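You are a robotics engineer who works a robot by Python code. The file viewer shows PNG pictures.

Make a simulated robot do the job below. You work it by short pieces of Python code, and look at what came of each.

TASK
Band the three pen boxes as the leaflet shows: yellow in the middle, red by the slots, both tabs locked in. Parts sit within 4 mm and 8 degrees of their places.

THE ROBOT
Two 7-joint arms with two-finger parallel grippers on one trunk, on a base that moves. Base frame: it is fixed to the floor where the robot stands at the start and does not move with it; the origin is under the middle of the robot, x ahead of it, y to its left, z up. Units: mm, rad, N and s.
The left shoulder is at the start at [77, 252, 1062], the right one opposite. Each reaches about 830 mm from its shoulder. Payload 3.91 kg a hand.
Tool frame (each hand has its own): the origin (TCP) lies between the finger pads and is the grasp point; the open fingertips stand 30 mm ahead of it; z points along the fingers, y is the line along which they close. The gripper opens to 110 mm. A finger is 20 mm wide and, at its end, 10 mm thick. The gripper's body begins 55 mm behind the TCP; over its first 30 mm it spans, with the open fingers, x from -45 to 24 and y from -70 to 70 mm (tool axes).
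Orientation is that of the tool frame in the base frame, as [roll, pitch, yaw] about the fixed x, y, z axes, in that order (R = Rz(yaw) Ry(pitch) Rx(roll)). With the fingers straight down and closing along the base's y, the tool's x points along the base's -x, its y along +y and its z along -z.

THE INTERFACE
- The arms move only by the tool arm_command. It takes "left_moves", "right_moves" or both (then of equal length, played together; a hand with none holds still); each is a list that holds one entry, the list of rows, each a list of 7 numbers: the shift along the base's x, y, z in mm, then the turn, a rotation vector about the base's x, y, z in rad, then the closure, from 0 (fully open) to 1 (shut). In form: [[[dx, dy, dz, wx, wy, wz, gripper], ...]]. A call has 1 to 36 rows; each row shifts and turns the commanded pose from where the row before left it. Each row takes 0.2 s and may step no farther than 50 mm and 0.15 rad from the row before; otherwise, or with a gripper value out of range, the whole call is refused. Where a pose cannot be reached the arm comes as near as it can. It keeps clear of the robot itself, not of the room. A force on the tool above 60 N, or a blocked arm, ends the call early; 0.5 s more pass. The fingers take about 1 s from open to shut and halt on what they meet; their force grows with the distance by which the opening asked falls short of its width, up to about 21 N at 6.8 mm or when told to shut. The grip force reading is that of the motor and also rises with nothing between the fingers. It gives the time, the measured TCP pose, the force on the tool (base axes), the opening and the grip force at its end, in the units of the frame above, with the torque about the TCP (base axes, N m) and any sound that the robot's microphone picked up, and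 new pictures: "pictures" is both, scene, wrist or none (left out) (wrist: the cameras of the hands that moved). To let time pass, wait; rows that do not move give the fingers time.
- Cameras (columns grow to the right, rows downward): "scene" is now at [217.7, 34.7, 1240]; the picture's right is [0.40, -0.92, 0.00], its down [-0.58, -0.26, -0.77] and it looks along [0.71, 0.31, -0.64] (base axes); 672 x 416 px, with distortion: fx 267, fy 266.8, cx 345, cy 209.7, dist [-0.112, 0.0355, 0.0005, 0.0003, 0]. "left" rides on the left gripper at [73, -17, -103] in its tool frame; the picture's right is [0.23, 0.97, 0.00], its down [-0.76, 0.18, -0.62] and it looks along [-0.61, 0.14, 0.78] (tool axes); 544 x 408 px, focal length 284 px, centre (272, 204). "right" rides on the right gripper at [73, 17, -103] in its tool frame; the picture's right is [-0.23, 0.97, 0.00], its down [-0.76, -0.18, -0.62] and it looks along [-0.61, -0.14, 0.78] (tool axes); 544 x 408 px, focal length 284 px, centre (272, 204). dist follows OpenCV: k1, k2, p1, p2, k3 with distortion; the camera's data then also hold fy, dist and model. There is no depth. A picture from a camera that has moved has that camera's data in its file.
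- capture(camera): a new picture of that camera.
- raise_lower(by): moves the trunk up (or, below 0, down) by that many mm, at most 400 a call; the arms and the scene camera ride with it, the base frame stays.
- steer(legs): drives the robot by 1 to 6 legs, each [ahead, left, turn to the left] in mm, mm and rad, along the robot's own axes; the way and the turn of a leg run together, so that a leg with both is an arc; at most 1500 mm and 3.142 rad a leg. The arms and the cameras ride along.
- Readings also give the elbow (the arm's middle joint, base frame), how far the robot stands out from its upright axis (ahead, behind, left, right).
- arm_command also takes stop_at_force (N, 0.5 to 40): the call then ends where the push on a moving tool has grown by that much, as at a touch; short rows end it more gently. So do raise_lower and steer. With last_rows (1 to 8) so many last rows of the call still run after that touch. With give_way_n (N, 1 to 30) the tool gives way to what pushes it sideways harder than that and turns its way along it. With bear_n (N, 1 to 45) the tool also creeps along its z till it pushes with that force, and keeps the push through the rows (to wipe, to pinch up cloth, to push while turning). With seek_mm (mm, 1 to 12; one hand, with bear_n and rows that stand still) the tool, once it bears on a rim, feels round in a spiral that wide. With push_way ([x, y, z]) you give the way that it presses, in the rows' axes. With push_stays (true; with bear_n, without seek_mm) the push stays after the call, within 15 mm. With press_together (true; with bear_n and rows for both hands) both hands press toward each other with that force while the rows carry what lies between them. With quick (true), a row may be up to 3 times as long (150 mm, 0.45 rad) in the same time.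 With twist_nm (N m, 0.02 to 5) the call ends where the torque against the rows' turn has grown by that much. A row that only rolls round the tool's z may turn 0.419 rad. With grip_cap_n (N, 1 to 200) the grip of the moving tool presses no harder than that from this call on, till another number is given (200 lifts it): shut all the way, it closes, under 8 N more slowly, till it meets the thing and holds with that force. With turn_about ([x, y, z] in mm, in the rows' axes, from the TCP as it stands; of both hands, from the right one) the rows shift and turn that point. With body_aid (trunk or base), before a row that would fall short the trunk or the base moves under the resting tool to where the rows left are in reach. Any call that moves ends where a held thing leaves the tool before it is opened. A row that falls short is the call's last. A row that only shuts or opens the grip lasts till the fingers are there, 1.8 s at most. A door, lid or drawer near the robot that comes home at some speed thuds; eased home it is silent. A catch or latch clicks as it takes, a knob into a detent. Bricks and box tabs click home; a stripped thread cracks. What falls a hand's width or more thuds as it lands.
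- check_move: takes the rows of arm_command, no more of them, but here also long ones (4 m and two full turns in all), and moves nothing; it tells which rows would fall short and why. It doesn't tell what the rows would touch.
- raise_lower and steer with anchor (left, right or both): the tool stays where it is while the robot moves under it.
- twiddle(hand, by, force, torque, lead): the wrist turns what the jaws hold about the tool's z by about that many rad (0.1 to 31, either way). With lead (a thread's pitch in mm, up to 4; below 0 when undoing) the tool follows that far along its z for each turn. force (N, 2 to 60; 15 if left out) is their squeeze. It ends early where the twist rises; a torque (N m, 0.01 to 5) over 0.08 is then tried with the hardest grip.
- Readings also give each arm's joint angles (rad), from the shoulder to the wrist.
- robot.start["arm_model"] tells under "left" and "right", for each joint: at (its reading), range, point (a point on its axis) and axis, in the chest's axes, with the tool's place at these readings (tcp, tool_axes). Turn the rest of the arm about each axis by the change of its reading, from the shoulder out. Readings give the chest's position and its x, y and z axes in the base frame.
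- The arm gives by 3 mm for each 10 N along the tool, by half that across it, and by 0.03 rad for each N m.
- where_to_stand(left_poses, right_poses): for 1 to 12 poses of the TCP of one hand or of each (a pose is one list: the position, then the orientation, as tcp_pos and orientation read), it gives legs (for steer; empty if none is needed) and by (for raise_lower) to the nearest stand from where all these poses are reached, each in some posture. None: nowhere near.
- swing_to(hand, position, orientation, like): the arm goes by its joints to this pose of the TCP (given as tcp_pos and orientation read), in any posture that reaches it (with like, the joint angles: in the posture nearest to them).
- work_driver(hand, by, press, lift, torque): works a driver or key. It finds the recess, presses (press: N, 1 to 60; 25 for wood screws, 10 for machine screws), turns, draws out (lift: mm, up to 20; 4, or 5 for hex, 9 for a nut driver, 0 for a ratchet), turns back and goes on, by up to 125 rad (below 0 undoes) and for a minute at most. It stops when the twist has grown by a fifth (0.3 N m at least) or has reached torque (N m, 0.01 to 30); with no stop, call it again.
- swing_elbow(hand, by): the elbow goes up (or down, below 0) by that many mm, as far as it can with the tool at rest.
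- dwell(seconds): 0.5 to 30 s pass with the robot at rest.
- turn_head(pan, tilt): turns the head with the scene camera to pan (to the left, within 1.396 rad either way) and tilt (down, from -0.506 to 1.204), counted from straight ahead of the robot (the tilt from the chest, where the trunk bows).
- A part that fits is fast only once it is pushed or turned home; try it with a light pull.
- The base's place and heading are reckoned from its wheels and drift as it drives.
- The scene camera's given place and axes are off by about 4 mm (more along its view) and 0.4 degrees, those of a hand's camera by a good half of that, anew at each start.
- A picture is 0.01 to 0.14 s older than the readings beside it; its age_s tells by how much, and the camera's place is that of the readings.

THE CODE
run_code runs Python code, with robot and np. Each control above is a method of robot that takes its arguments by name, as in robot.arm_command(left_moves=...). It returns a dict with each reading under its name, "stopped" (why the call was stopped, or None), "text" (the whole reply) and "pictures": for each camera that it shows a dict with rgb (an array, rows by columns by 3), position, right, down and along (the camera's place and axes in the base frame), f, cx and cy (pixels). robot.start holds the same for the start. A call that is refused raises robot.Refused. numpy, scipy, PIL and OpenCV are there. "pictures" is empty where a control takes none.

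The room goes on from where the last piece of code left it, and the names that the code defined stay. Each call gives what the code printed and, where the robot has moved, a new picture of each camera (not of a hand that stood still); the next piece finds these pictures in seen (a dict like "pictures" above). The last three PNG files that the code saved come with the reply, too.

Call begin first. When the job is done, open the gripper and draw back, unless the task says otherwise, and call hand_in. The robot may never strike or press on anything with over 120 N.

Request:
begin()

```text
The code runs in /workdir/runs/start0.
time: 0.0
left_tcp_pos: [415.5, 309.1, 1129.0]
left_orientation: [3.14, 0.001, -3.14]
left_force: [0.8, -0.5, -0.9]
left_wrist_torque: [0.02, 0.01, -0.02]
left_finger_gap: 110.2
left_grasp_force: 0.0
left_joint angles: [0.148, 2.22, 0.902, 1.869, 2.253, -1.716, 0.77]
left_elbow: [182.8, 502.8, 1257.5]
right_tcp_pos: [426.7, -68.6, 1132.5]
right_orientation: [3.141, 0.0, 3.14]
right_force: [-0.4, 0.0, -0.7]
right_wrist_torque: [0.01, 0.03, 0.02]
right_finger_gap: 110.2
right_grasp_force: 0.1
right_joint angles: [2.475, 0.344, -1.183, 1.676, -1.159, 2.011, -1.651]
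right_elbow: [379.3, -336.2, 1180.6]
trunk travel left (down, up): [-325.0, 189.0]
robot x, y, heading: [-3.6, -0.8, -0.001]
stands out: [477.0, 311.0, 582.0, 409.0]
chest position: [59.4, 0.4, 1072.5]
chest axes: [[0.8457, 0.0, -0.5337], [0.0, 1.0, 0.0], [0.5337, 0.0, 0.8457]]
head pan, tilt: [0.414, 0.691]
at 0 s; pictures: scene, right, left
```

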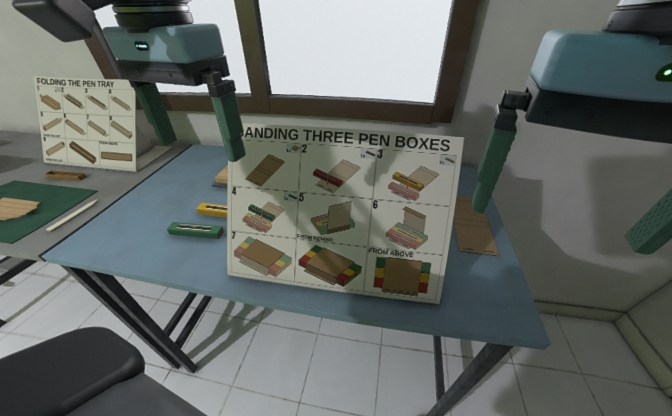

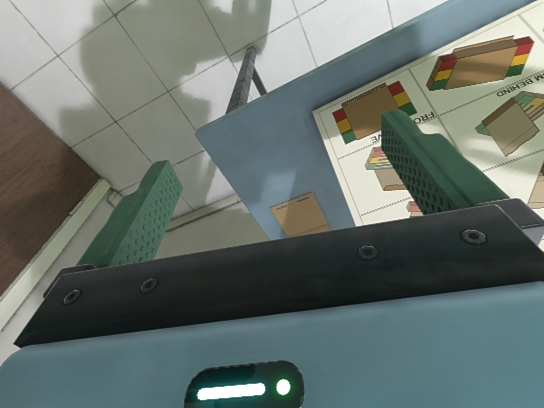

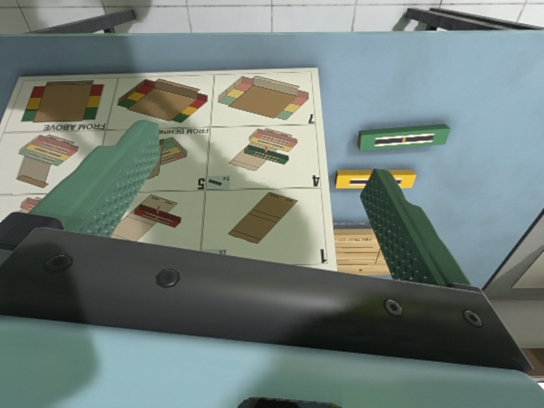

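```python
import numpy as np, cv2, json
from PIL import Image
s=robot.start
print(s.keys())
print(s['text'] if 'text' in s else '')
print(s['arm_model'])
for k,p in s['pictures'].items():
    print(k,{a:(b if a!='rgb' else b.shape) for a,b in p.items()})
im=s['pictures']['scene']['rgb']
Image.fromarray(im[110:320,215:475]).resize((1300,1050),Image.LANCZOS).save('a.png')
```

```text
dict_keys(['stopped', 'text', 'time', 'left_tcp_pos', 'left_orientation', 'left_force', 'left_wrist_torque', 'left_finger_gap', 'left_grasp_force', 'left_joint angles', 'left_elbow', 'right_tcp_pos', 'right_orientation', 'right_force', 'right_wrist_torque', 'right_finger_gap', 'right_grasp_force', 'right_joint angles', 'right_elbow', 'trunk travel left (down, up)', 'robot x, y, heading', 'stands out', 'chest position', 'chest axes', 'head pan, tilt', 'pictures', 'arm_model'])
time: 0.0
left_tcp_pos: [415.5, 309.1, 1129.0]
left_orientation: [3.14, 0.001, -3.14]
left_force: [0.8, -0.5, -0.9]
left_wrist_torque: [0.02, 0.01, -0.02]
left_finger_gap: 110.2
left_grasp_force: 0.0
left_joint angles: [0.148, 2.22, 0.902, 1.869, 2.253, -1.716, 0.77]
left_elbow: [182.8, 502.8, 1257.5]
right_tcp_pos: [426.7, -68.6, 1132.5]
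right_orientation: [3.141, 0.0, 3.14]
right_force: [-0.4, 0.0, -0.7]
right_wrist_torque: [0.01, 0.03, 0.02]
right_finger_gap: 110.2
right_grasp_force: 0.1
right_joint angles: [2.475, 0.344, -1.183, 1.676, -1.159, 2.011, -1.651]
right_elbow: [379.3, -336.2, 1180.6]
trunk travel left (down, up): [-325.0, 189.0]
robot x, y, heading: [-3.6, -0.8, -0.001]
stands out: [477.0, 311.0, 582.0, 409.0]
chest position: [59.4, 0.4, 1072.5]
chest axes: [[0.8457, 0.0, -0.5337], [0.0, 1.0, 0.0], [0.5337, 0.0, 0.8457]]
head pan, tilt: [0.414, 0.691]
{'left': {'at': [0.1487, 2.22076, 0.90251, 1.86907, 2.25305, -1.71548, 0.77039], 'range': [[-1.15192, 2.96706], [-0.40143, 2.56563], [-2.56563, 2.56563], [0.03491, 2.51327], [-2.86234, 2.86234], [-2.00713, 2.00713], [-3.00197, 3.00197]], 'point': [[20.0, 182.0, 0.0], [20.0, 252.0, 0.0], [11.1, 331.5, 59.8], [5.8, 502.7, 220.5], [59.3, 453.7, 293.3], [168.7, 310.0, 398.2], [198.1, 310.0, 351.8]], 'axis': [[0.0, -1.0, 0.0], [0.989, 0.0, 0.1481], [0.0896, -0.7961, -0.5985], [0.8493, 0.375, -0.3716], [-0.5237, 0.688, -0.5025], [-0.5876, -0.7187, -0.3716], [-0.5348, 0.0004, 0.845]], 'slides': [False, False, False, False, False, False, False], 'tcp': [270.3, 309.9, 237.7], 'tool_axes': [[-0.845, -0.0015, -0.5348], [-0.0011, 1.0, -0.0011], [0.5348, -0.0004, -0.845]]}, 'right': {'at': [2.47505, 0.34383, -1.18281, 1.67569, -1.15907, 2.00992, -1.65091], 'range': [[-1.15192, 2.96706], [-0.40143, 2.56563], [-2.56563, 2.56563], [0.03491, 2.51327], [-2.86234, 2.86234], [-2.00713, 2.00713], [-3.00197, 3.00197]], 'point': [[20.0, -182.0, 0.0], [20.0, -252.0, 0.0], [78.1, -285.7, 73.9], [210.6, -338.1, 260.6], [211.4, -256.7, 323.5], [176.9, -68.3, 406.8], [206.3, -68.3, 360.3]], 'axis': [[0.0, -1.0, 0.0], [0.786, 0.0, -0.6182], [0.582, -0.3372, 0.74], [-0.8064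, -0.3562, 0.472], [-0.1649, 0.902, 0.3991], [-0.8431, 0.0811, -0.5316], [0.5334, 0.0004, -0.8459]], 'slides': [False, False, False, False, False, False, False], 'tcp': [278.3, -68.2, 246.1], 'tool_axes': [[-0.8459, 0.001, -0.5334], [0.0007, 1.0, 0.0009], [0.5334, 0.0004, -0.8459]]}}
scene {'position': array([ 217.7,   34.7, 1240. ]), 'right': array([ 0.4017, -0.9158,  0.    ]), 'down': array([-0.5834, -0.2559, -0.7708]), 'along': array([ 0.7059,  0.3096, -0.637 ]), 'f': 267.0, 'cx': 345.0, 'cy': 209.7, 'fy': 266.8, 'dist': array([-0.112 ,  0.0355,  0.0005,  0.0003,  0.    ]), 'model': 'radial', 'age_s': 0.113, 'rgb': (416, 672, 3)}
right {'position': array([ 353.1,  -51.2, 1235.8]), 'right': array([ 2.287e-01,  9.735e-01, -3.000e-04]), 'down': array([ 0.7621, -0.1789,  0.6223]), 'along': array([ 0.6057, -0.1426, -0.7828]), 'f': 283.5, 'cx': 272.0, 'cy': 204.0, 'age_s': 0.109, 'rgb': (408, 544, 3)}
left {'position': array([ 343. ,  292.2, 1231.5]), 'right': array([-2.296e-01,  9.733e-01,  4.000e-04]), 'down': array([0.7612, 0.1793, 0.6233]), 'along': array([ 0.6066,  0.1434, -0.7821]), 'f': 283.5, 'cx': 272.0, 'cy': 204.0, 'age_s': 0.089, 'rgb': (408, 544, 3)}
at 0 s; pictures: a.png
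```

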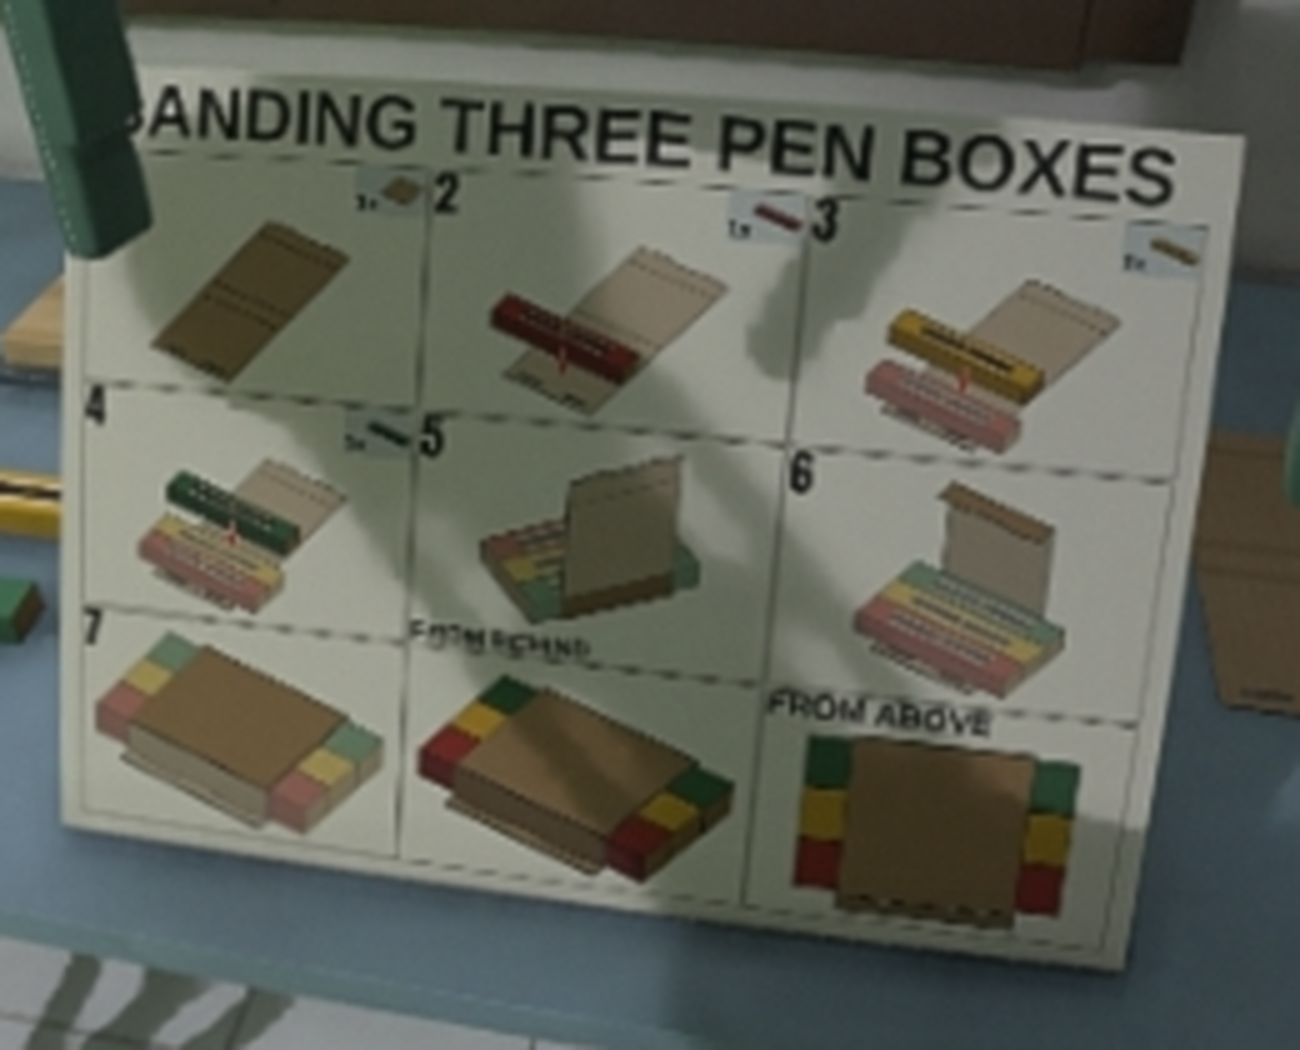

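```python
from scipy.spatial.transform import Rotation as Rot
def ray(p,u,v):
    if 'dist' in p and p['dist'] is not None:
        K=np.array([[p['f'],0,p['cx']],[0,p.get('fy',p['f']),p['cy']],[0,0,1]])
        x,y=cv2.undistortPointsIter(np.array([[[u,v]]],float),K,np.array(p['dist'],float),None,None,(cv2.TERM_CRITERIA_COUNT|cv2.TERM_CRITERIA_EPS,50,1e-9))[0,0]
    else:
        x=(u-p['cx'])/p['f']; y=(v-p['cy'])/p['f']
    d=x*np.array(p['right'])+y*np.array(p['down'])+np.array(p['along'])
    return np.array(p['position'],float),d/np.linalg.norm(d)
def onz(p,u,v,z):
    o,d=ray(p,u,v); return o+d*(z-o[2])/d[2]
def proj(p,P):
    P=np.atleast_2d(np.array(P,float))-np.array(p['position'])
    x=P@np.array(p['right']);y=P@np.array(p['down']);z=P@np.array(p['along'])
    x=x/z;y=y/z
    if 'dist' in p and p['dist'] is not None:
        k1,k2,p1,p2,k3=p['dist'];r=x*x+y*y;q=1+k1*r+k2*r*r+k3*r**3
        x,y=x*q+2*p1*x*y+p2*(r+2*x*x),y*q+p1*(r+2*y*y)+2*p2*x*y
    return np.stack([x*p['f']+p['cx'],y*p.get('fy',p['f'])+p['cy']],1)
def tri(obs):
    A=np.zeros((3,3));b=np.zeros(3)
    for p,u,v in obs:
        o,d=ray(p,u,v);M=np.eye(3)-np.outer(d,d);A+=M;b+=M@o
    P=np.linalg.solve(A,b)
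    return P,[np.round(proj(p,P)[0]-[u,v],1) for p,u,v in obs]
def crop(p,x0,y0,x1,y1,s,name,rot=False,grid=True):
    im=p['rgb'] if isinstance(p,dict) else p
    c=cv2.resize(np.ascontiguousarray(im[y0:y1,x0:x1]),None,fx=s,fy=s,interpolation=cv2.INTER_CUBIC)
    if grid and not rot:
        st=10 if s>=6 else 20
        for x in range((x0+st-1)//st*st,x1,st):
            X=int((x-x0+.5)*s);cv2.line(c,(X,0),(X,8),(255,0,0),1);cv2.putText(c,str(x),(X-12,20),0,0.4,(255,0,0),1)
        for y in range((y0+st-1)//st*st,y1,st):
            Y=int((y-y0+.5)*s);cv2.line(c,(0,Y),(8,Y),(255,0,0),1);cv2.putText(c,str(y),(10,Y+4),0,0.4,(255,0,0),1)
    if rot:c=c[::-1,::-1]
    Image.fromarray(np.ascontiguousarray(c)).save(name)
np.set_printoptions(precision=1,suppress=True)
P0=s['pictures']
print(tri([(P0['scene'],227,275),(P0['left'],318,68)]))
print(tri([(P0['scene'],440,303),(P0['left'],20,76),(P0['right'],312,112)]))
print(tri([(P0['scene'],549,346),(P0['right'],195,131)]))
print(tri([(P0['scene'],195,227),(P0['left'],404,139)]))
r=robot.turn_head(pan=-0.1,tilt=0.65)
print(r['text'])
H1=r['pictures']['scene']
crop(H1,0,0,672,416,2,'a.png')
```

```text
(array([419. , 378.8, 805.8]), [array([ 2.1, -1.4]), array([ 2.3, -3. ])])
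(array([525.3, -25.2, 806.6]), [array([ 2.7, -0.3]), array([ 1.6, -2.5]), array([2.1, 0.8])])
(array([ 518.8, -217.7,  790.8]), [array([2.7, 1.7]), array([2.5, 0.5])])
(array([487.2, 543.2, 815.1]), [array([ 0.9, -0.5]), array([ 1.2, -1.1])])
time: 1.3
left_tcp_pos: [415.5, 309.1, 1129.0]
left_orientation: [3.14, 0.001, -3.14]
left_force: [0.0, -0.4, 0.8]
left_wrist_torque: [-0.01, 0.02, -0.01]
left_finger_gap: 110.2
left_grasp_force: 0.1
left_joint angles: [0.148, 2.22, 0.902, 1.869, 2.253, -1.716, 0.77]
left_elbow: [182.8, 502.8, 1257.5]
right_tcp_pos: [426.7, -68.7, 1132.5]
right_orientation: [3.141, 0.0, 3.14]
right_force: [-0.6, -0.5, 0.5]
right_wrist_torque: [-0.02, 0.05, -0.02]
right_finger_gap: 110.2
right_grasp_force: 0.1
right_joint angles: [2.475, 0.344, -1.183, 1.676, -1.159, 2.011, -1.651]
right_elbow: [379.3, -336.2, 1180.6]
trunk travel left (down, up): [-325.0, 189.0]
robot x, y, heading: [-3.6, -0.8, -0.001]
stands out: [477.0, 311.0, 582.0, 409.0]
chest position: [59.4, 0.4, 1072.5]
chest axes: [[0.8457, 0.0, -0.5337], [0.0, 1.0, 0.0], [0.5337, 0.0, 0.8457]]
head pan, tilt: [-0.098, 0.649]
at 1 s; pictures: scene, a.png
```

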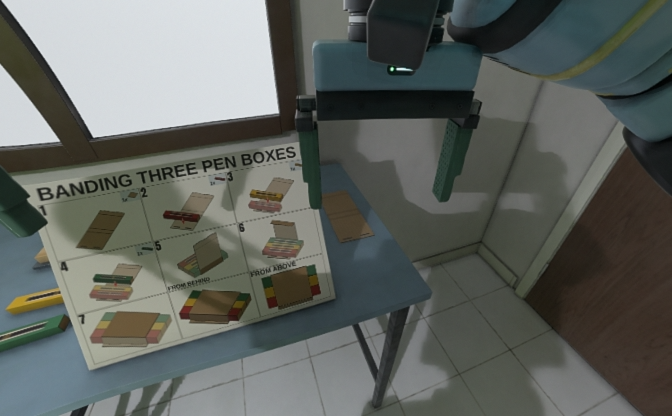

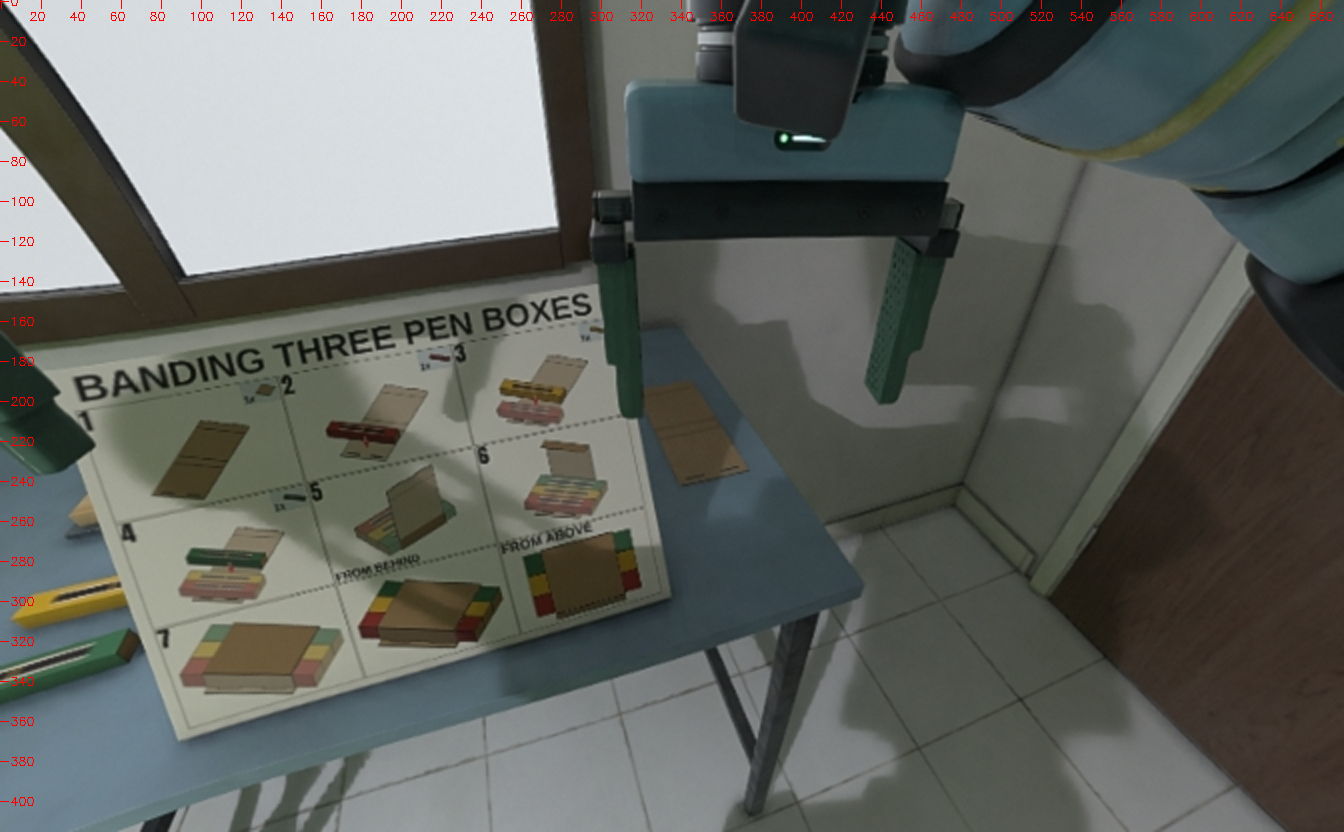

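```python
r=robot.turn_head(pan=0.9,tilt=0.6); H2=r['pictures']['scene']; crop(H2,0,0,672,416,2,'a.png')
r=robot.turn_head(pan=0.5,tilt=1.1); H3=r['pictures']['scene']; crop(H3,0,0,672,416,2,'b.png')
r=robot.turn_head(pan=-0.7,tilt=0.9); H4=r['pictures']['scene']; crop(H4,0,0,672,416,2,'c.png')
for uv in [(323,194),(347,191),(374,234),(341,242)]: print(onz(H1,*uv,800))
for uv in [(431,295),(339,164)]: print(onz(H1,*uv,800))
```

```text
[890.6  -8.3 800. ]
[899.8 -81.2 800. ]
[ 701.9 -127.1  800. ]
[682. -44. 800.]
[ 515.  -206.7  800. ]
[1077.3  -71.1  800. ]
at 6 s; pictures: scene, a.png, b.png, c.png
```

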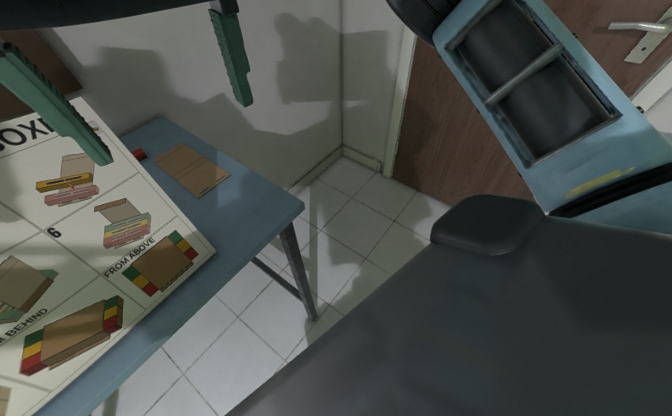

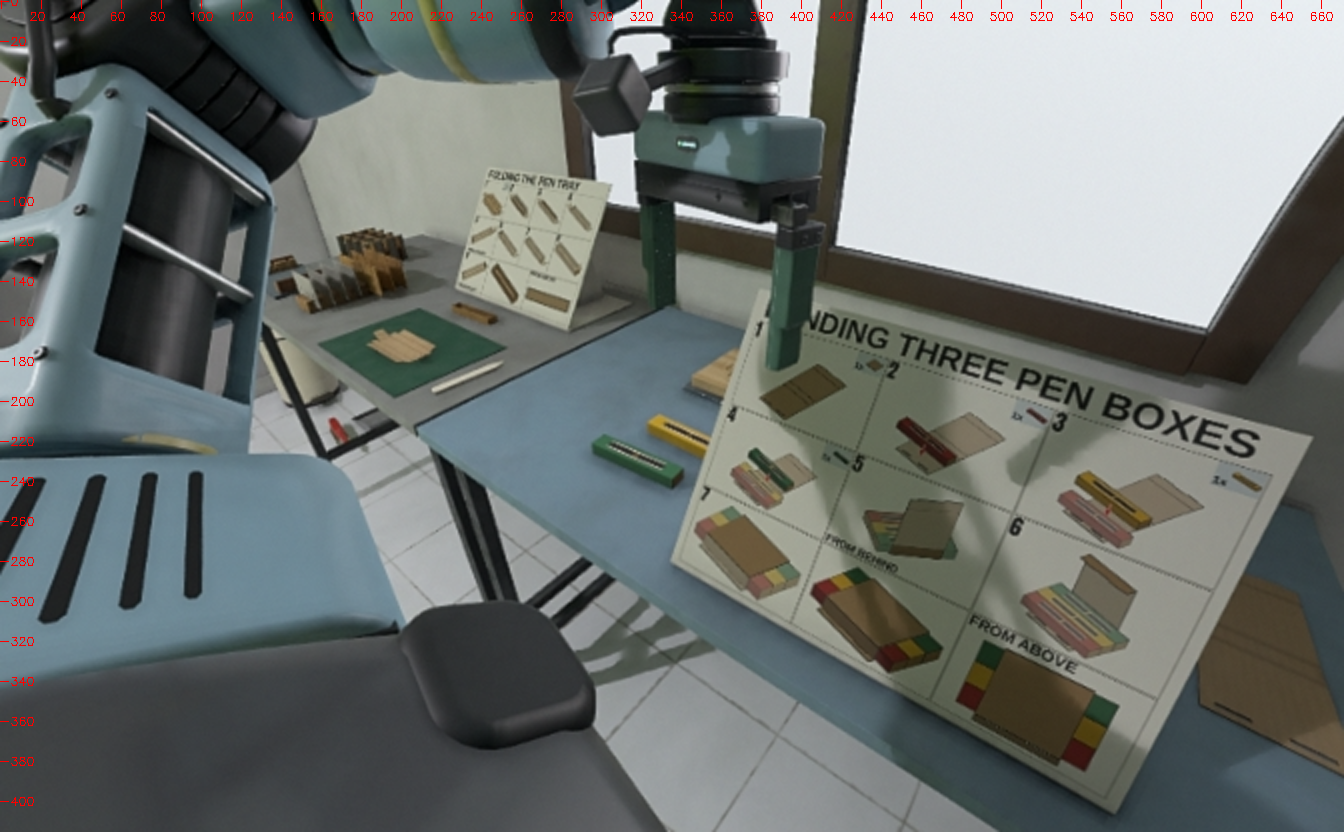

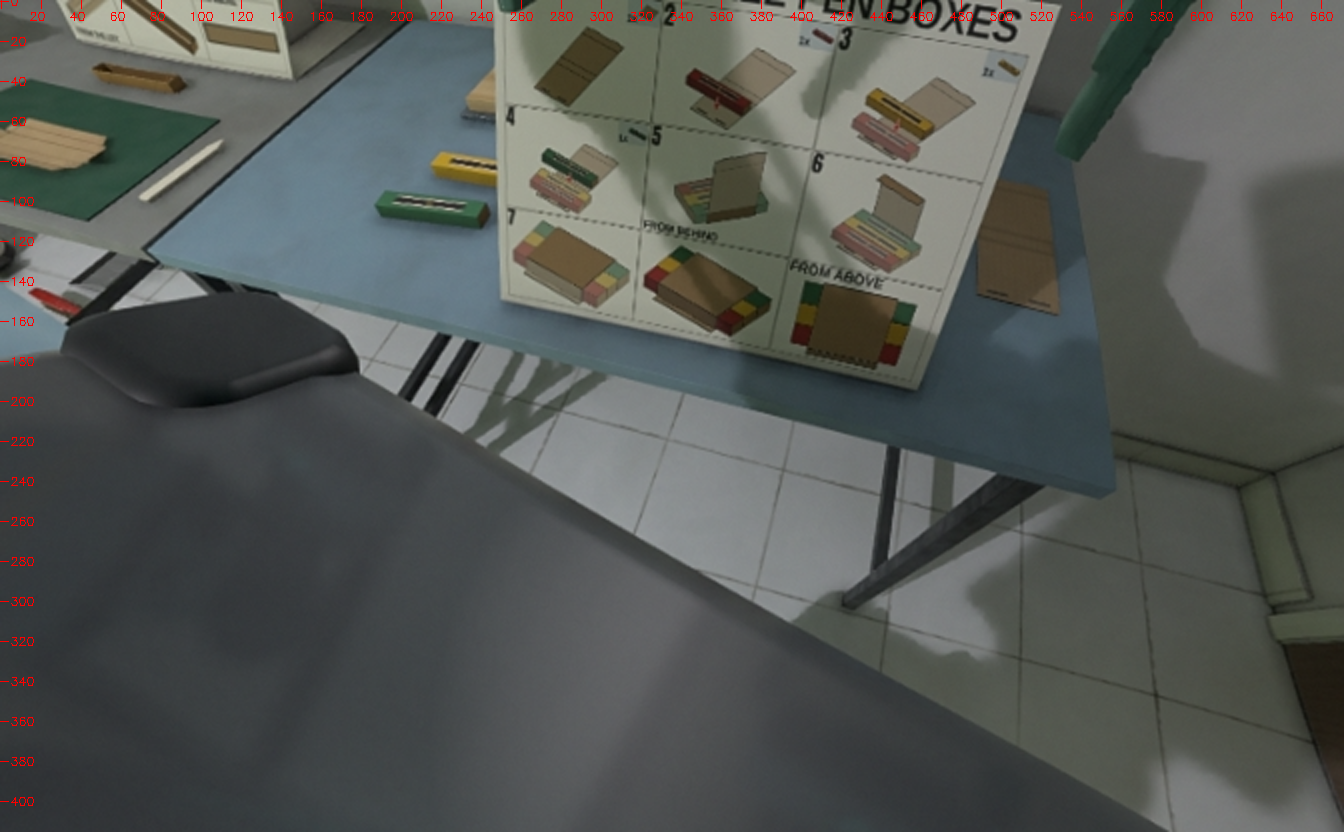

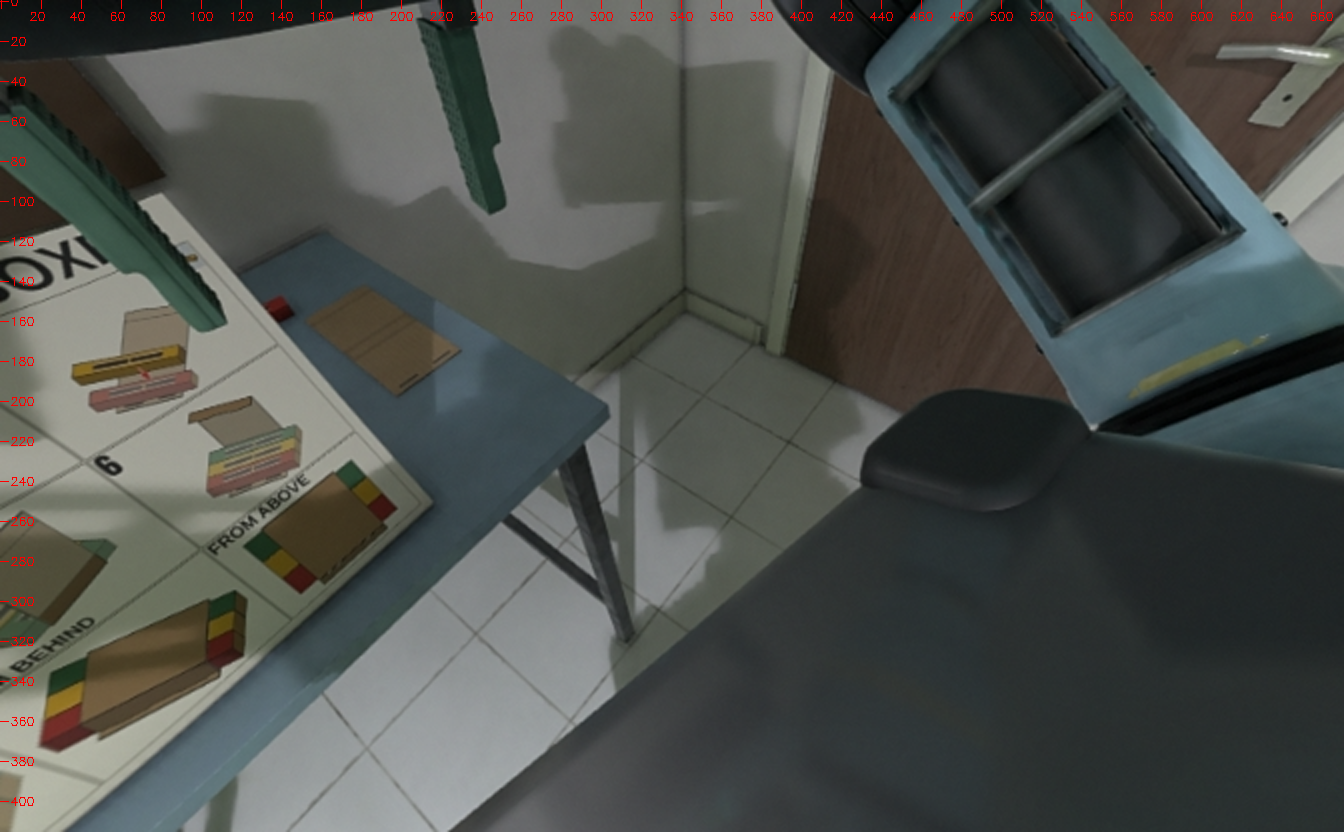

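```python
S0=P0['scene']
print('TR',tri([(S0,464,137),(H2,656,218),(H4,81,97)]))
print('TL',tri([(H2,379,145),(H1,26,184)]))
print('BL',tri([(S0,227.5,275),(H2,336,280),(H3,250,150),(H1,90,369)]))
print('BR',tri([(S0,440,304),(H2,558,406),(H3,459,194),(H1,335,298),(H4,216,251)]))
print('tabFR',tri([(S0,549,344),(H3,557,244),(H1,431,292),(H4,304,204)]))
print('tabBR',tri([(H1,339,164),(H4,162,114)]))
print('tabFL',tri([(H2,208,214),(H3,74,124),(S0,41,257)]))
print('red',onz(H4,139,153,815))
print(robot.check_move(right_moves=[[[200,0,0,0,0,0,0]]])['text'])
```

```text
TR (array([ 685.6,   16.7, 1054.1]), [array([ 0.5, -0.3]), array([ 0.2, -0.5]), array([0.4, 1.2])])
TL (array([ 607.9,  466.6, 1037. ]), [array([ 0.7, -1.9]), array([0.9, 2.7])])
BL (array([422.2, 390.1, 792.5]), [array([ 0.4, -0.5]), array([-0.5, -0.6]), array([ 0.8, -1.3]), array([0. , 3.1])])
BR (array([520.1, -20.3, 809.8]), [array([-0. , -0.8]), array([ 0.1, -0.5]), array([ 0.6, -1.4]), array([0.9, 0.8]), array([0.5, 1.6])])
tabFR (array([ 524.5, -213.5,  791.6]), [array([-0.3, -0.5]), array([-0. , -1.2]), array([0.7, 1.2]), array([ 0.2, -0. ])])
tabBR (array([1001.2,  -69.6,  843.7]), [array([ 1.3, -1.2]), array([-0.8,  1.9])])
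tabFL (array([265.9, 787.4, 817.9]), [array([ 0.8, -0.5]), array([-0.9,  0.4]), array([0. , 0.4])])
red [920.5  23.4 815. ]
every row is in reach
at 6 s; pictures: scene
```

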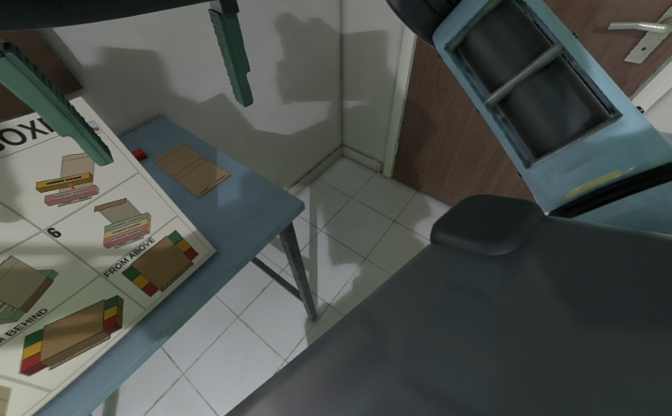

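```python
ST={}
def upd(r):
    for k,v in r.items():
        if k not in('pictures','text'): ST[k]=v
    return r
upd(r)
def pos(h): return np.array(ST[h+'_tcp_pos'],float)
def rot(h): return Rot.from_euler('xyz',ST[h+'_orientation']).as_matrix()
G={'left':0.0,'right':0.0}
def Rz(a): return Rot.from_rotvec([0,0,a]).as_matrix()
def Ry(a): return Rot.from_rotvec([0,a,0]).as_matrix()
def Rx(a): return Rot.from_rotvec([a,0,0]).as_matrix()
RD=np.diag([-1.,1,-1])
d2r=np.pi/180
def rows_to(p0,R0,p1,R1,g,step=40,astep=0.12,n=None):
    dp=np.array(p1,float)-p0; w=Rot.from_matrix(R1@R0.T).as_rotvec()
    if n is None: n=int(max(1,np.ceil(np.linalg.norm(dp)/step),np.ceil(np.linalg.norm(w)/astep)))
    return [list(map(float,list(dp/n)+list(w/n)+[g])) for i in range(n)]
def brief(h=None):
    for k in (['left','right'] if h is None else [h]):
        print(k,'p',pos(k),'rpy',np.round(np.array(ST[k+'_orientation'])/d2r,1),'F',np.array(ST[k+'_force']),'gap',ST[k+'_finger_gap'],'gf',ST[k+'_grasp_force'],'t',ST['time'])
def extra(r):
    out=[]
    for l in r['text'].split('\n'):
        k=l.split(':')[0]
        if k.startswith(('left_','right_','time','trunk travel','robot x','stands out','chest ','head pan')): continue
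        out.append(l)
    if out: print('  >>',' | '.join(out))
def cmd(h,rows,**kw):
    r=robot.arm_command(**{h+'_moves':[rows]},**kw); upd(r); extra(r); return r
def move(h,p=None,R=None,g=None,step=40,astep=0.12,check=True,q=False,**kw):
    if g is not None: G[h]=g
    p=pos(h) if p is None else np.array(p,float); R=rot(h) if R is None else R
    rows=rows_to(pos(h),rot(h),p,R,G[h],step,astep)
    if check and len(rows)<=36:
        c=robot.check_move(**{h+'_moves':[rows]})['text']
        if 'every row is in reach' not in c:
            print('CHECK',c); raise RuntimeError('unreachable')
    for i in range(0,len(rows),36):
        r=cmd(h,rows[i:i+36],**kw)
        if r['stopped']: print('STOP',r['stopped']); break
    if not q: brief(h)
    return r
def cap(c):
    r=robot.capture(camera=c); return r['pictures'][c]
TH=14.3*d2r
RT=Rz(TH)
Rl=RT@Ry(-30*d2r)@RD
print(Rl)
move('left',[400,270,1050],Rl)
L1=cap('left'); crop(L1,0,0,544,408,2,'a.png',rot=True)
```

```text
[[-0.8 -0.2  0.5]
 [-0.2  1.   0.1]
 [-0.5  0.  -0.9]]
  >> left joints allow a turn about the tool's z of: [4.538, -1.571]
left p [ 398.9  270.8 1051.6] rpy [-179.7   30.1 -165.5] F [ 0.3  0.2 -0.9] gap 110.2 gf 0.0 t 7.7
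at 8 s; pictures: scene, left, a.png
```

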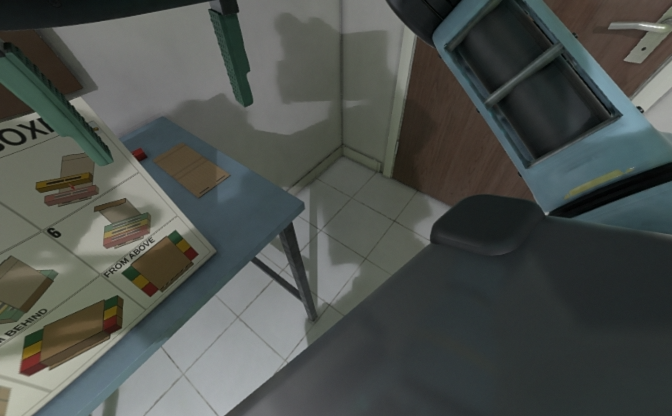

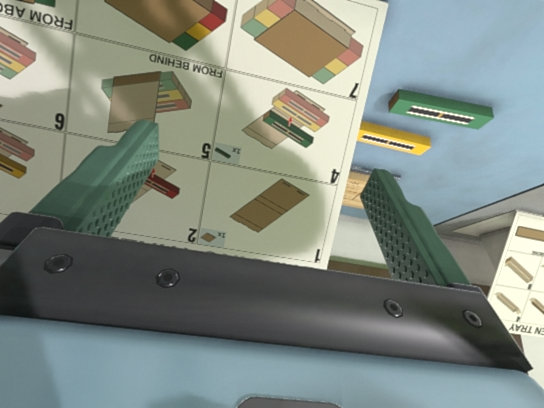

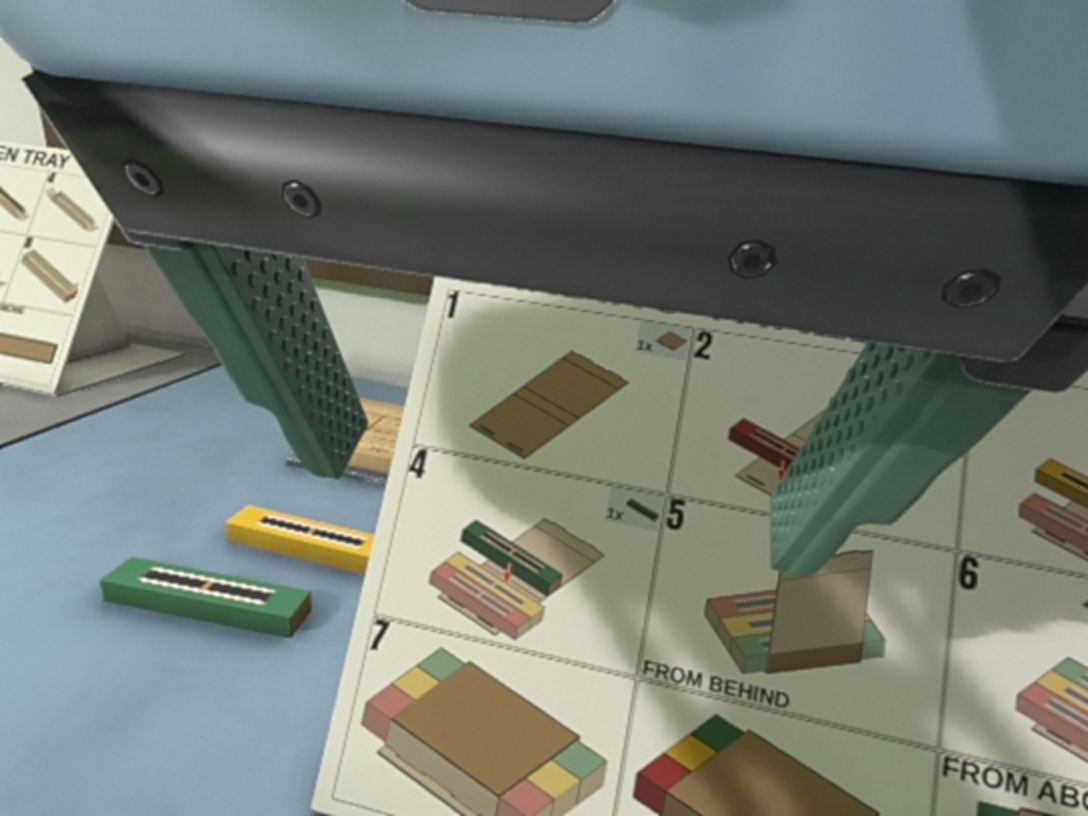

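```python
U=RT[:,0];V=RT[:,1];Z=np.array([0,0,1.])
BL=np.array([422,388,800.]); up=U*np.sin(35*d2r)+Z*np.cos(35*d2r); nrm=-U*np.cos(35*d2r)+Z*np.sin(35*d2r)
def LP(a,b,c=0): return BL-V*a+up*b+nrm*c
print(proj(L1,[LP(0,0),LP(0,297),LP(210,150)]))
Rl=RT@Ry(-38*d2r)@RD
move('left',LP(200,190,95),Rl); A=cap('left'); crop(A,60,0,484,260,3,'a.png',rot=True)
move('left',LP(130,100,85),Rl); A=cap('left'); crop(A,60,0,484,260,3,'b.png',rot=True)
move('left',LP(70,270,85),Rl); A=cap('left'); crop(A,60,0,484,260,3,'c.png',rot=True)
```

```text
[[398.7   3.8]
 [324.4 272.8]
 [163.  110.8]]
  >> left joints allow a turn about the tool's z of: [4.712, -1.222]
left p [ 501.7  201.7 1009. ] rpy [ 179.8   37.9 -165.9] F [ 0.9  0.6 -0.3] gap 110.2 gf 0.1 t 9.0
  >> left joints allow a turn about the tool's z of: [0.0, 0.0]
left p [444.9 258.4 931.2] rpy [ 180.    38.1 -165.9] F [-0.3 -0.6  0.5] gap 110.2 gf 0.0 t 10.1
  >> left joints allow a turn about the tool's z of: [4.189, -1.745]
left p [ 519.1  343.8 1069. ] rpy [ 180.    37.8 -165.9] F [0.3 0.5 0.2] gap 110.2 gf 0.0 t 11.6
at 12 s; pictures: scene, left, a.png, b.png, c.png
```

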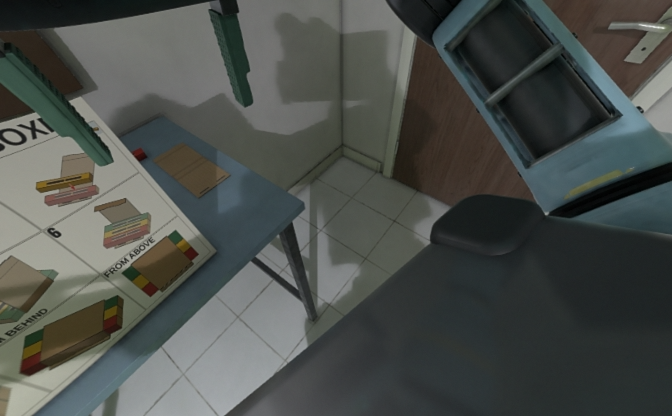

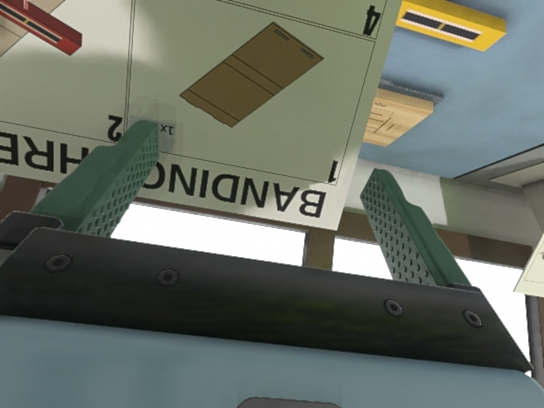

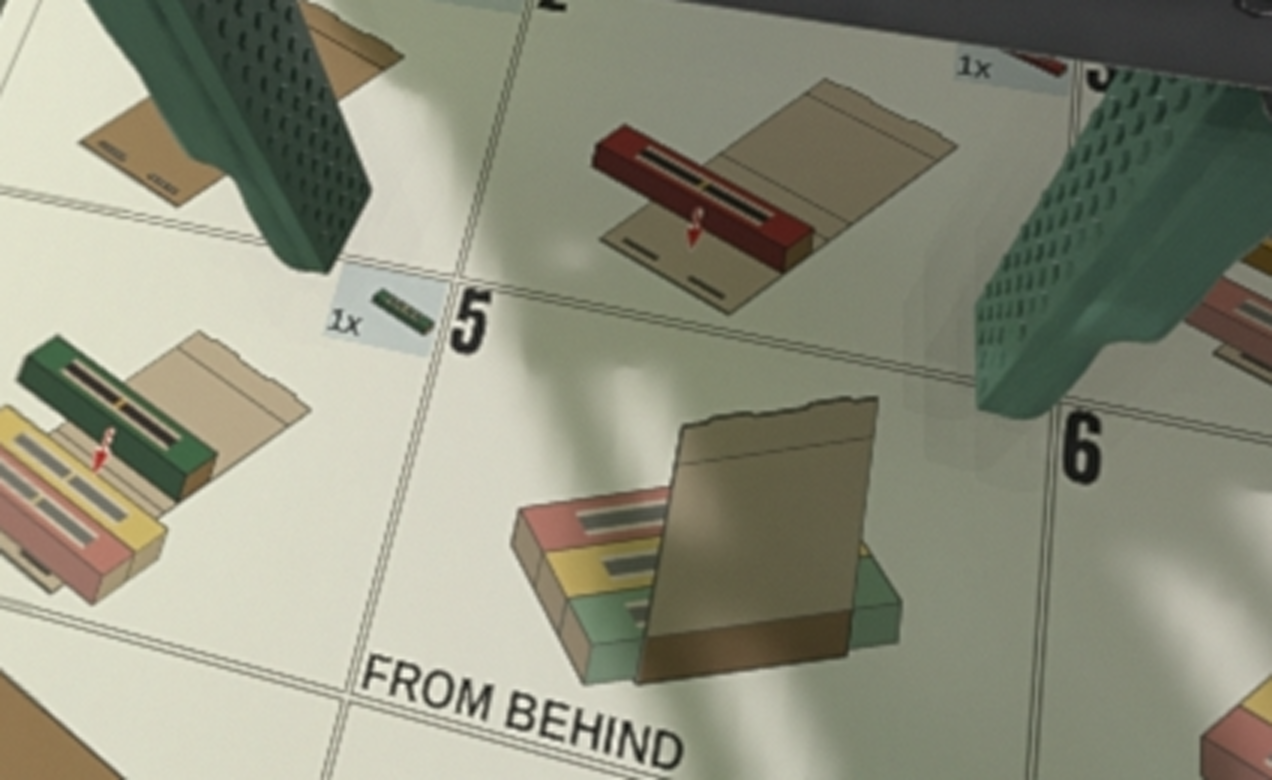

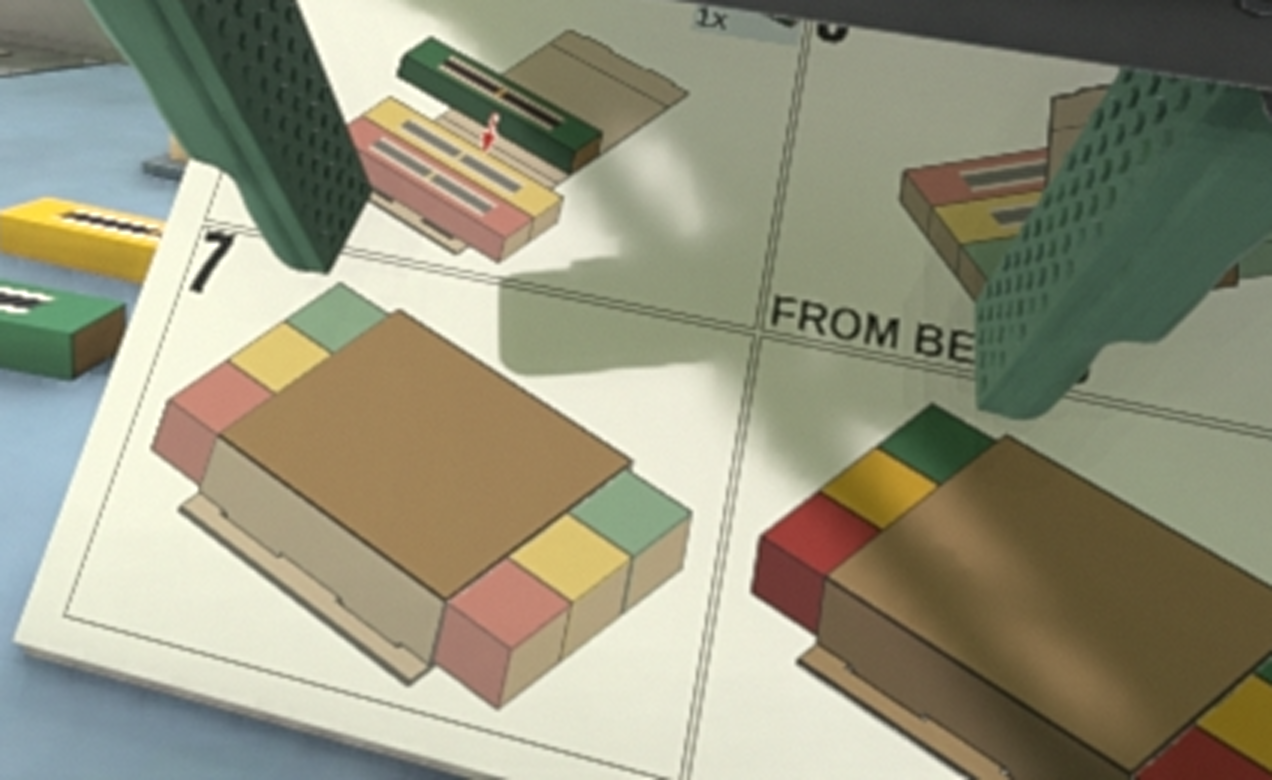

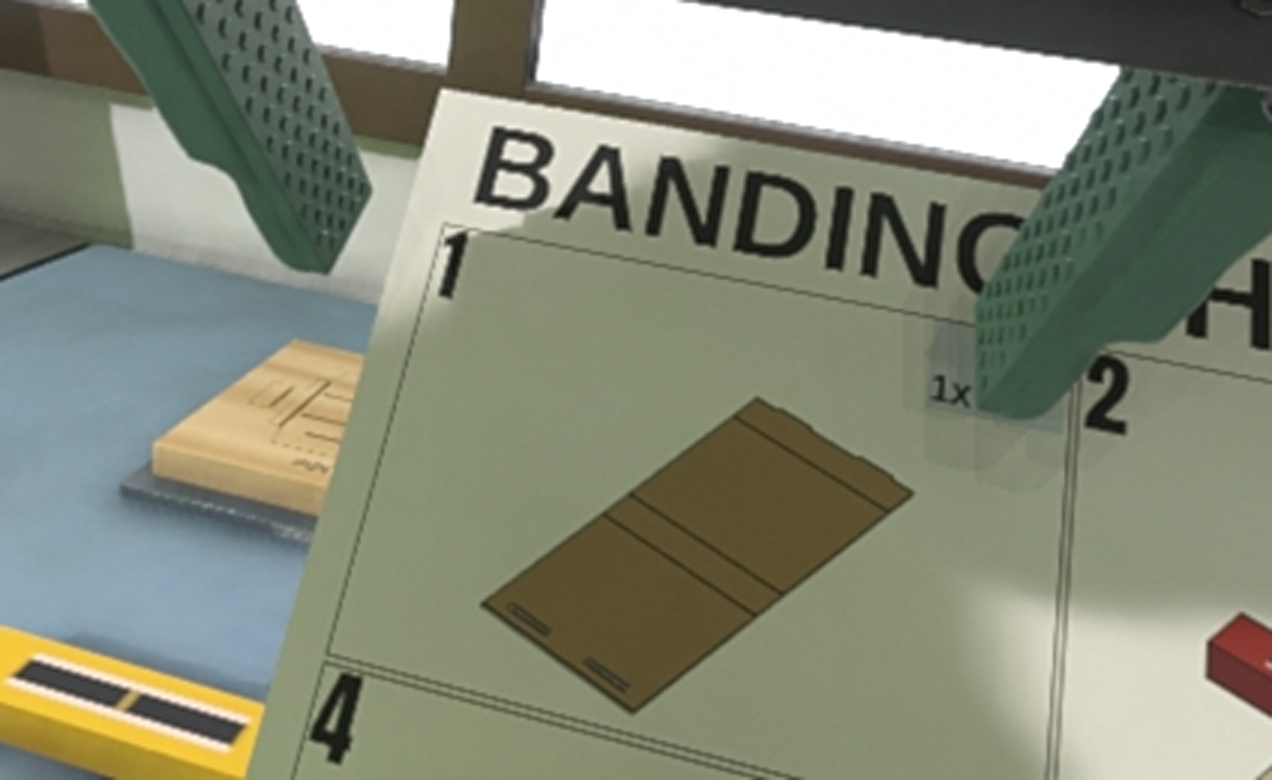

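```python
def T(u,v,z): return U*u+V*v+Z*z
def toT(P): return RT.T@np.array(P)
print(toT(pos('left')),toT(pos('right')),toT(BL))
move('left',T(560,230,1170),RT@Ry(-10*d2r)@RD)
move('left',T(770,200,1170),RT@RD)
L2=cap('left'); crop(L2,0,0,544,300,2.5,'a.png',rot=True)
r=upd(robot.turn_head(pan=0.3,tilt=0.6))
```

```text
[ 587.9  204.9 1069. ] [ 396.6 -171.9 1132.3] [504.8 271.7 800. ]
  >> left joints allow a turn about the tool's z of: [3.84, -2.443]
left p [ 486.9  359.9 1170.3] rpy [-179.7   10.1 -165.6] F [ 0.4 -0.9  0.6] gap 110.2 gf 0.1 t 13.0
CHECK left hand would fall short: row 4, 5, 6 (row 4: joint 2 at its end (1 is at the shoulder); short by 17.0 mm and 0.017 rad; no clear posture reaches the last pose from here; it does with the base 100.0 mm ahead and 0.0 to the left and the trunk moved by 150.0; with body_aid the robot looks for a place from which the rows are in reach)
Traceback (most recent call last):
  File "code7", line 6, in <module>
    move('left',T(770,200,1170),RT@RD)
    ~~~~^^^^^^^^^^^^^^^^^^^^^^^^^^^^^^
  File "code5", line 39, in move
    print('CHECK',c); raise RuntimeError('unreachable')
                      ^^^^^^^^^^^^^^^^^^^^^^^^^^^^^^^^^
RuntimeError: unreachable
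at 13 s; pictures: scene, left
```

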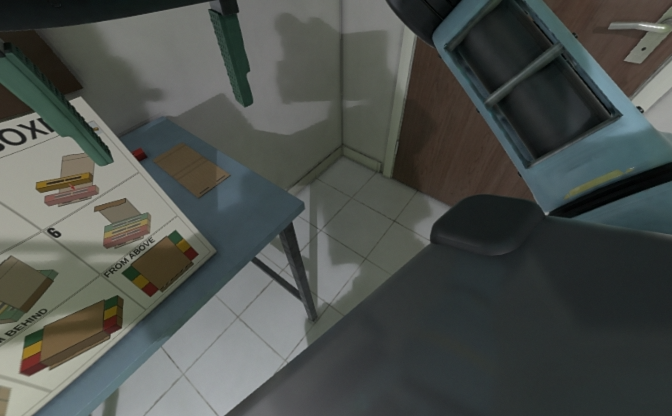

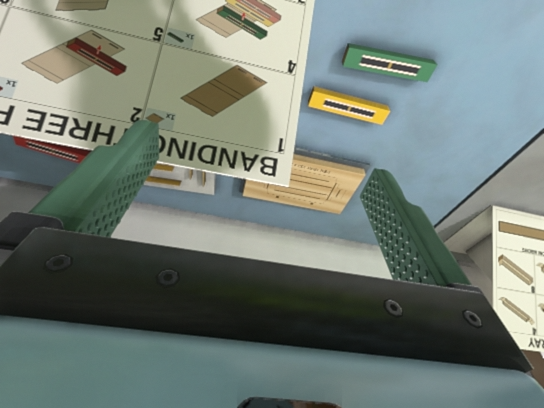

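```python
r=upd(robot.raise_lower(by=120)); print(r['text'])
r=upd(robot.steer(legs=[[0,0,TH]])); print(r['text'])
r=upd(robot.turn_head(pan=0.0,tilt=1.2))
H5=r['pictures']['scene']; crop(H5,0,0,672,416,2,'a.png')
r=upd(robot.turn_head(pan=0.0,tilt=0.7))
```

```text
time: 15.0
left_tcp_pos: [487.8, 361.6, 1287.9]
left_orientation: [3.139, 0.18, -2.892]
left_force: [-0.6, -0.7, -0.5]
left_wrist_torque: [-0.03, 0.01, 0.01]
left_finger_gap: 110.2
left_grasp_force: 0.1
left_joint angles: [-0.04, 2.396, 0.703, 1.511, 2.19, -1.571, 0.696]
left_elbow: [172.6, 464.2, 1412.7]
right_tcp_pos: [427.3, -68.5, 1251.5]
right_orientation: [3.141, -0.002, -3.141]
right_force: [1.1, 0.0, -0.7]
right_wrist_torque: [0.0, 0.02, 0.0]
right_finger_gap: 110.2
right_grasp_force: 0.0
right_joint angles: [2.274, 0.33, -1.215, 1.592, -1.213, 2.007, -1.742]
right_elbow: [350.2, -330.6, 1301.1]
trunk travel left (down, up): [-445.0, 69.0]
robot x, y, heading: [-3.5, -0.8, -0.001]
stands out: [525.0, 280.0, 543.0, 406.0]
chest position: [31.3, 0.0, 1194.0]
chest axes: [[0.9312, -0.0001, -0.3646], [0.0, 1.0, -0.0001], [0.3646, 0.0001, 0.9312]]
head pan, tilt: [-0.702, 0.902]
time: 16.4
left_tcp_pos: [382.4, 467.7, 1289.5]
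left_orientation: [3.136, 0.175, -2.641]
left_force: [0.1, -0.2, -1.6]
left_wrist_torque: [0.05, 0.03, -0.03]
left_finger_gap: 110.2
left_grasp_force: 0.1
left_joint angles: [-0.04, 2.4, 0.703, 1.506, 2.194, -1.576, 0.695]
left_elbow: [52.5, 491.6, 1412.1]
right_tcp_pos: [430.3, 38.9, 1253.1]
right_orientation: [3.141, 0.0, -2.894]
right_force: [0.1, 0.1, -0.3]
right_wrist_torque: [-0.01, -0.01, 0.03]
right_finger_gap: 110.2
right_grasp_force: 0.0
right_joint angles: [2.278, 0.33, -1.215, 1.59, -1.213, 2.007, -1.742]
right_elbow: [424.4, -234.5, 1303.4]
trunk travel left (down, up): [-445.0, 69.0]
robot x, y, heading: [-2.7, -0.5, 0.248]
stands out: [524.0, 280.0, 542.0, 406.0]
chest position: [30.4, 6.9, 1194.2]
chest axes: [[0.9025, 0.2302, -0.3641], [-0.247, 0.969, 0.0003], [0.3529, 0.0897, 0.9314]]
head pan, tilt: [-0.702, 0.902]
at 19 s; pictures: scene, right, left, a.png
```

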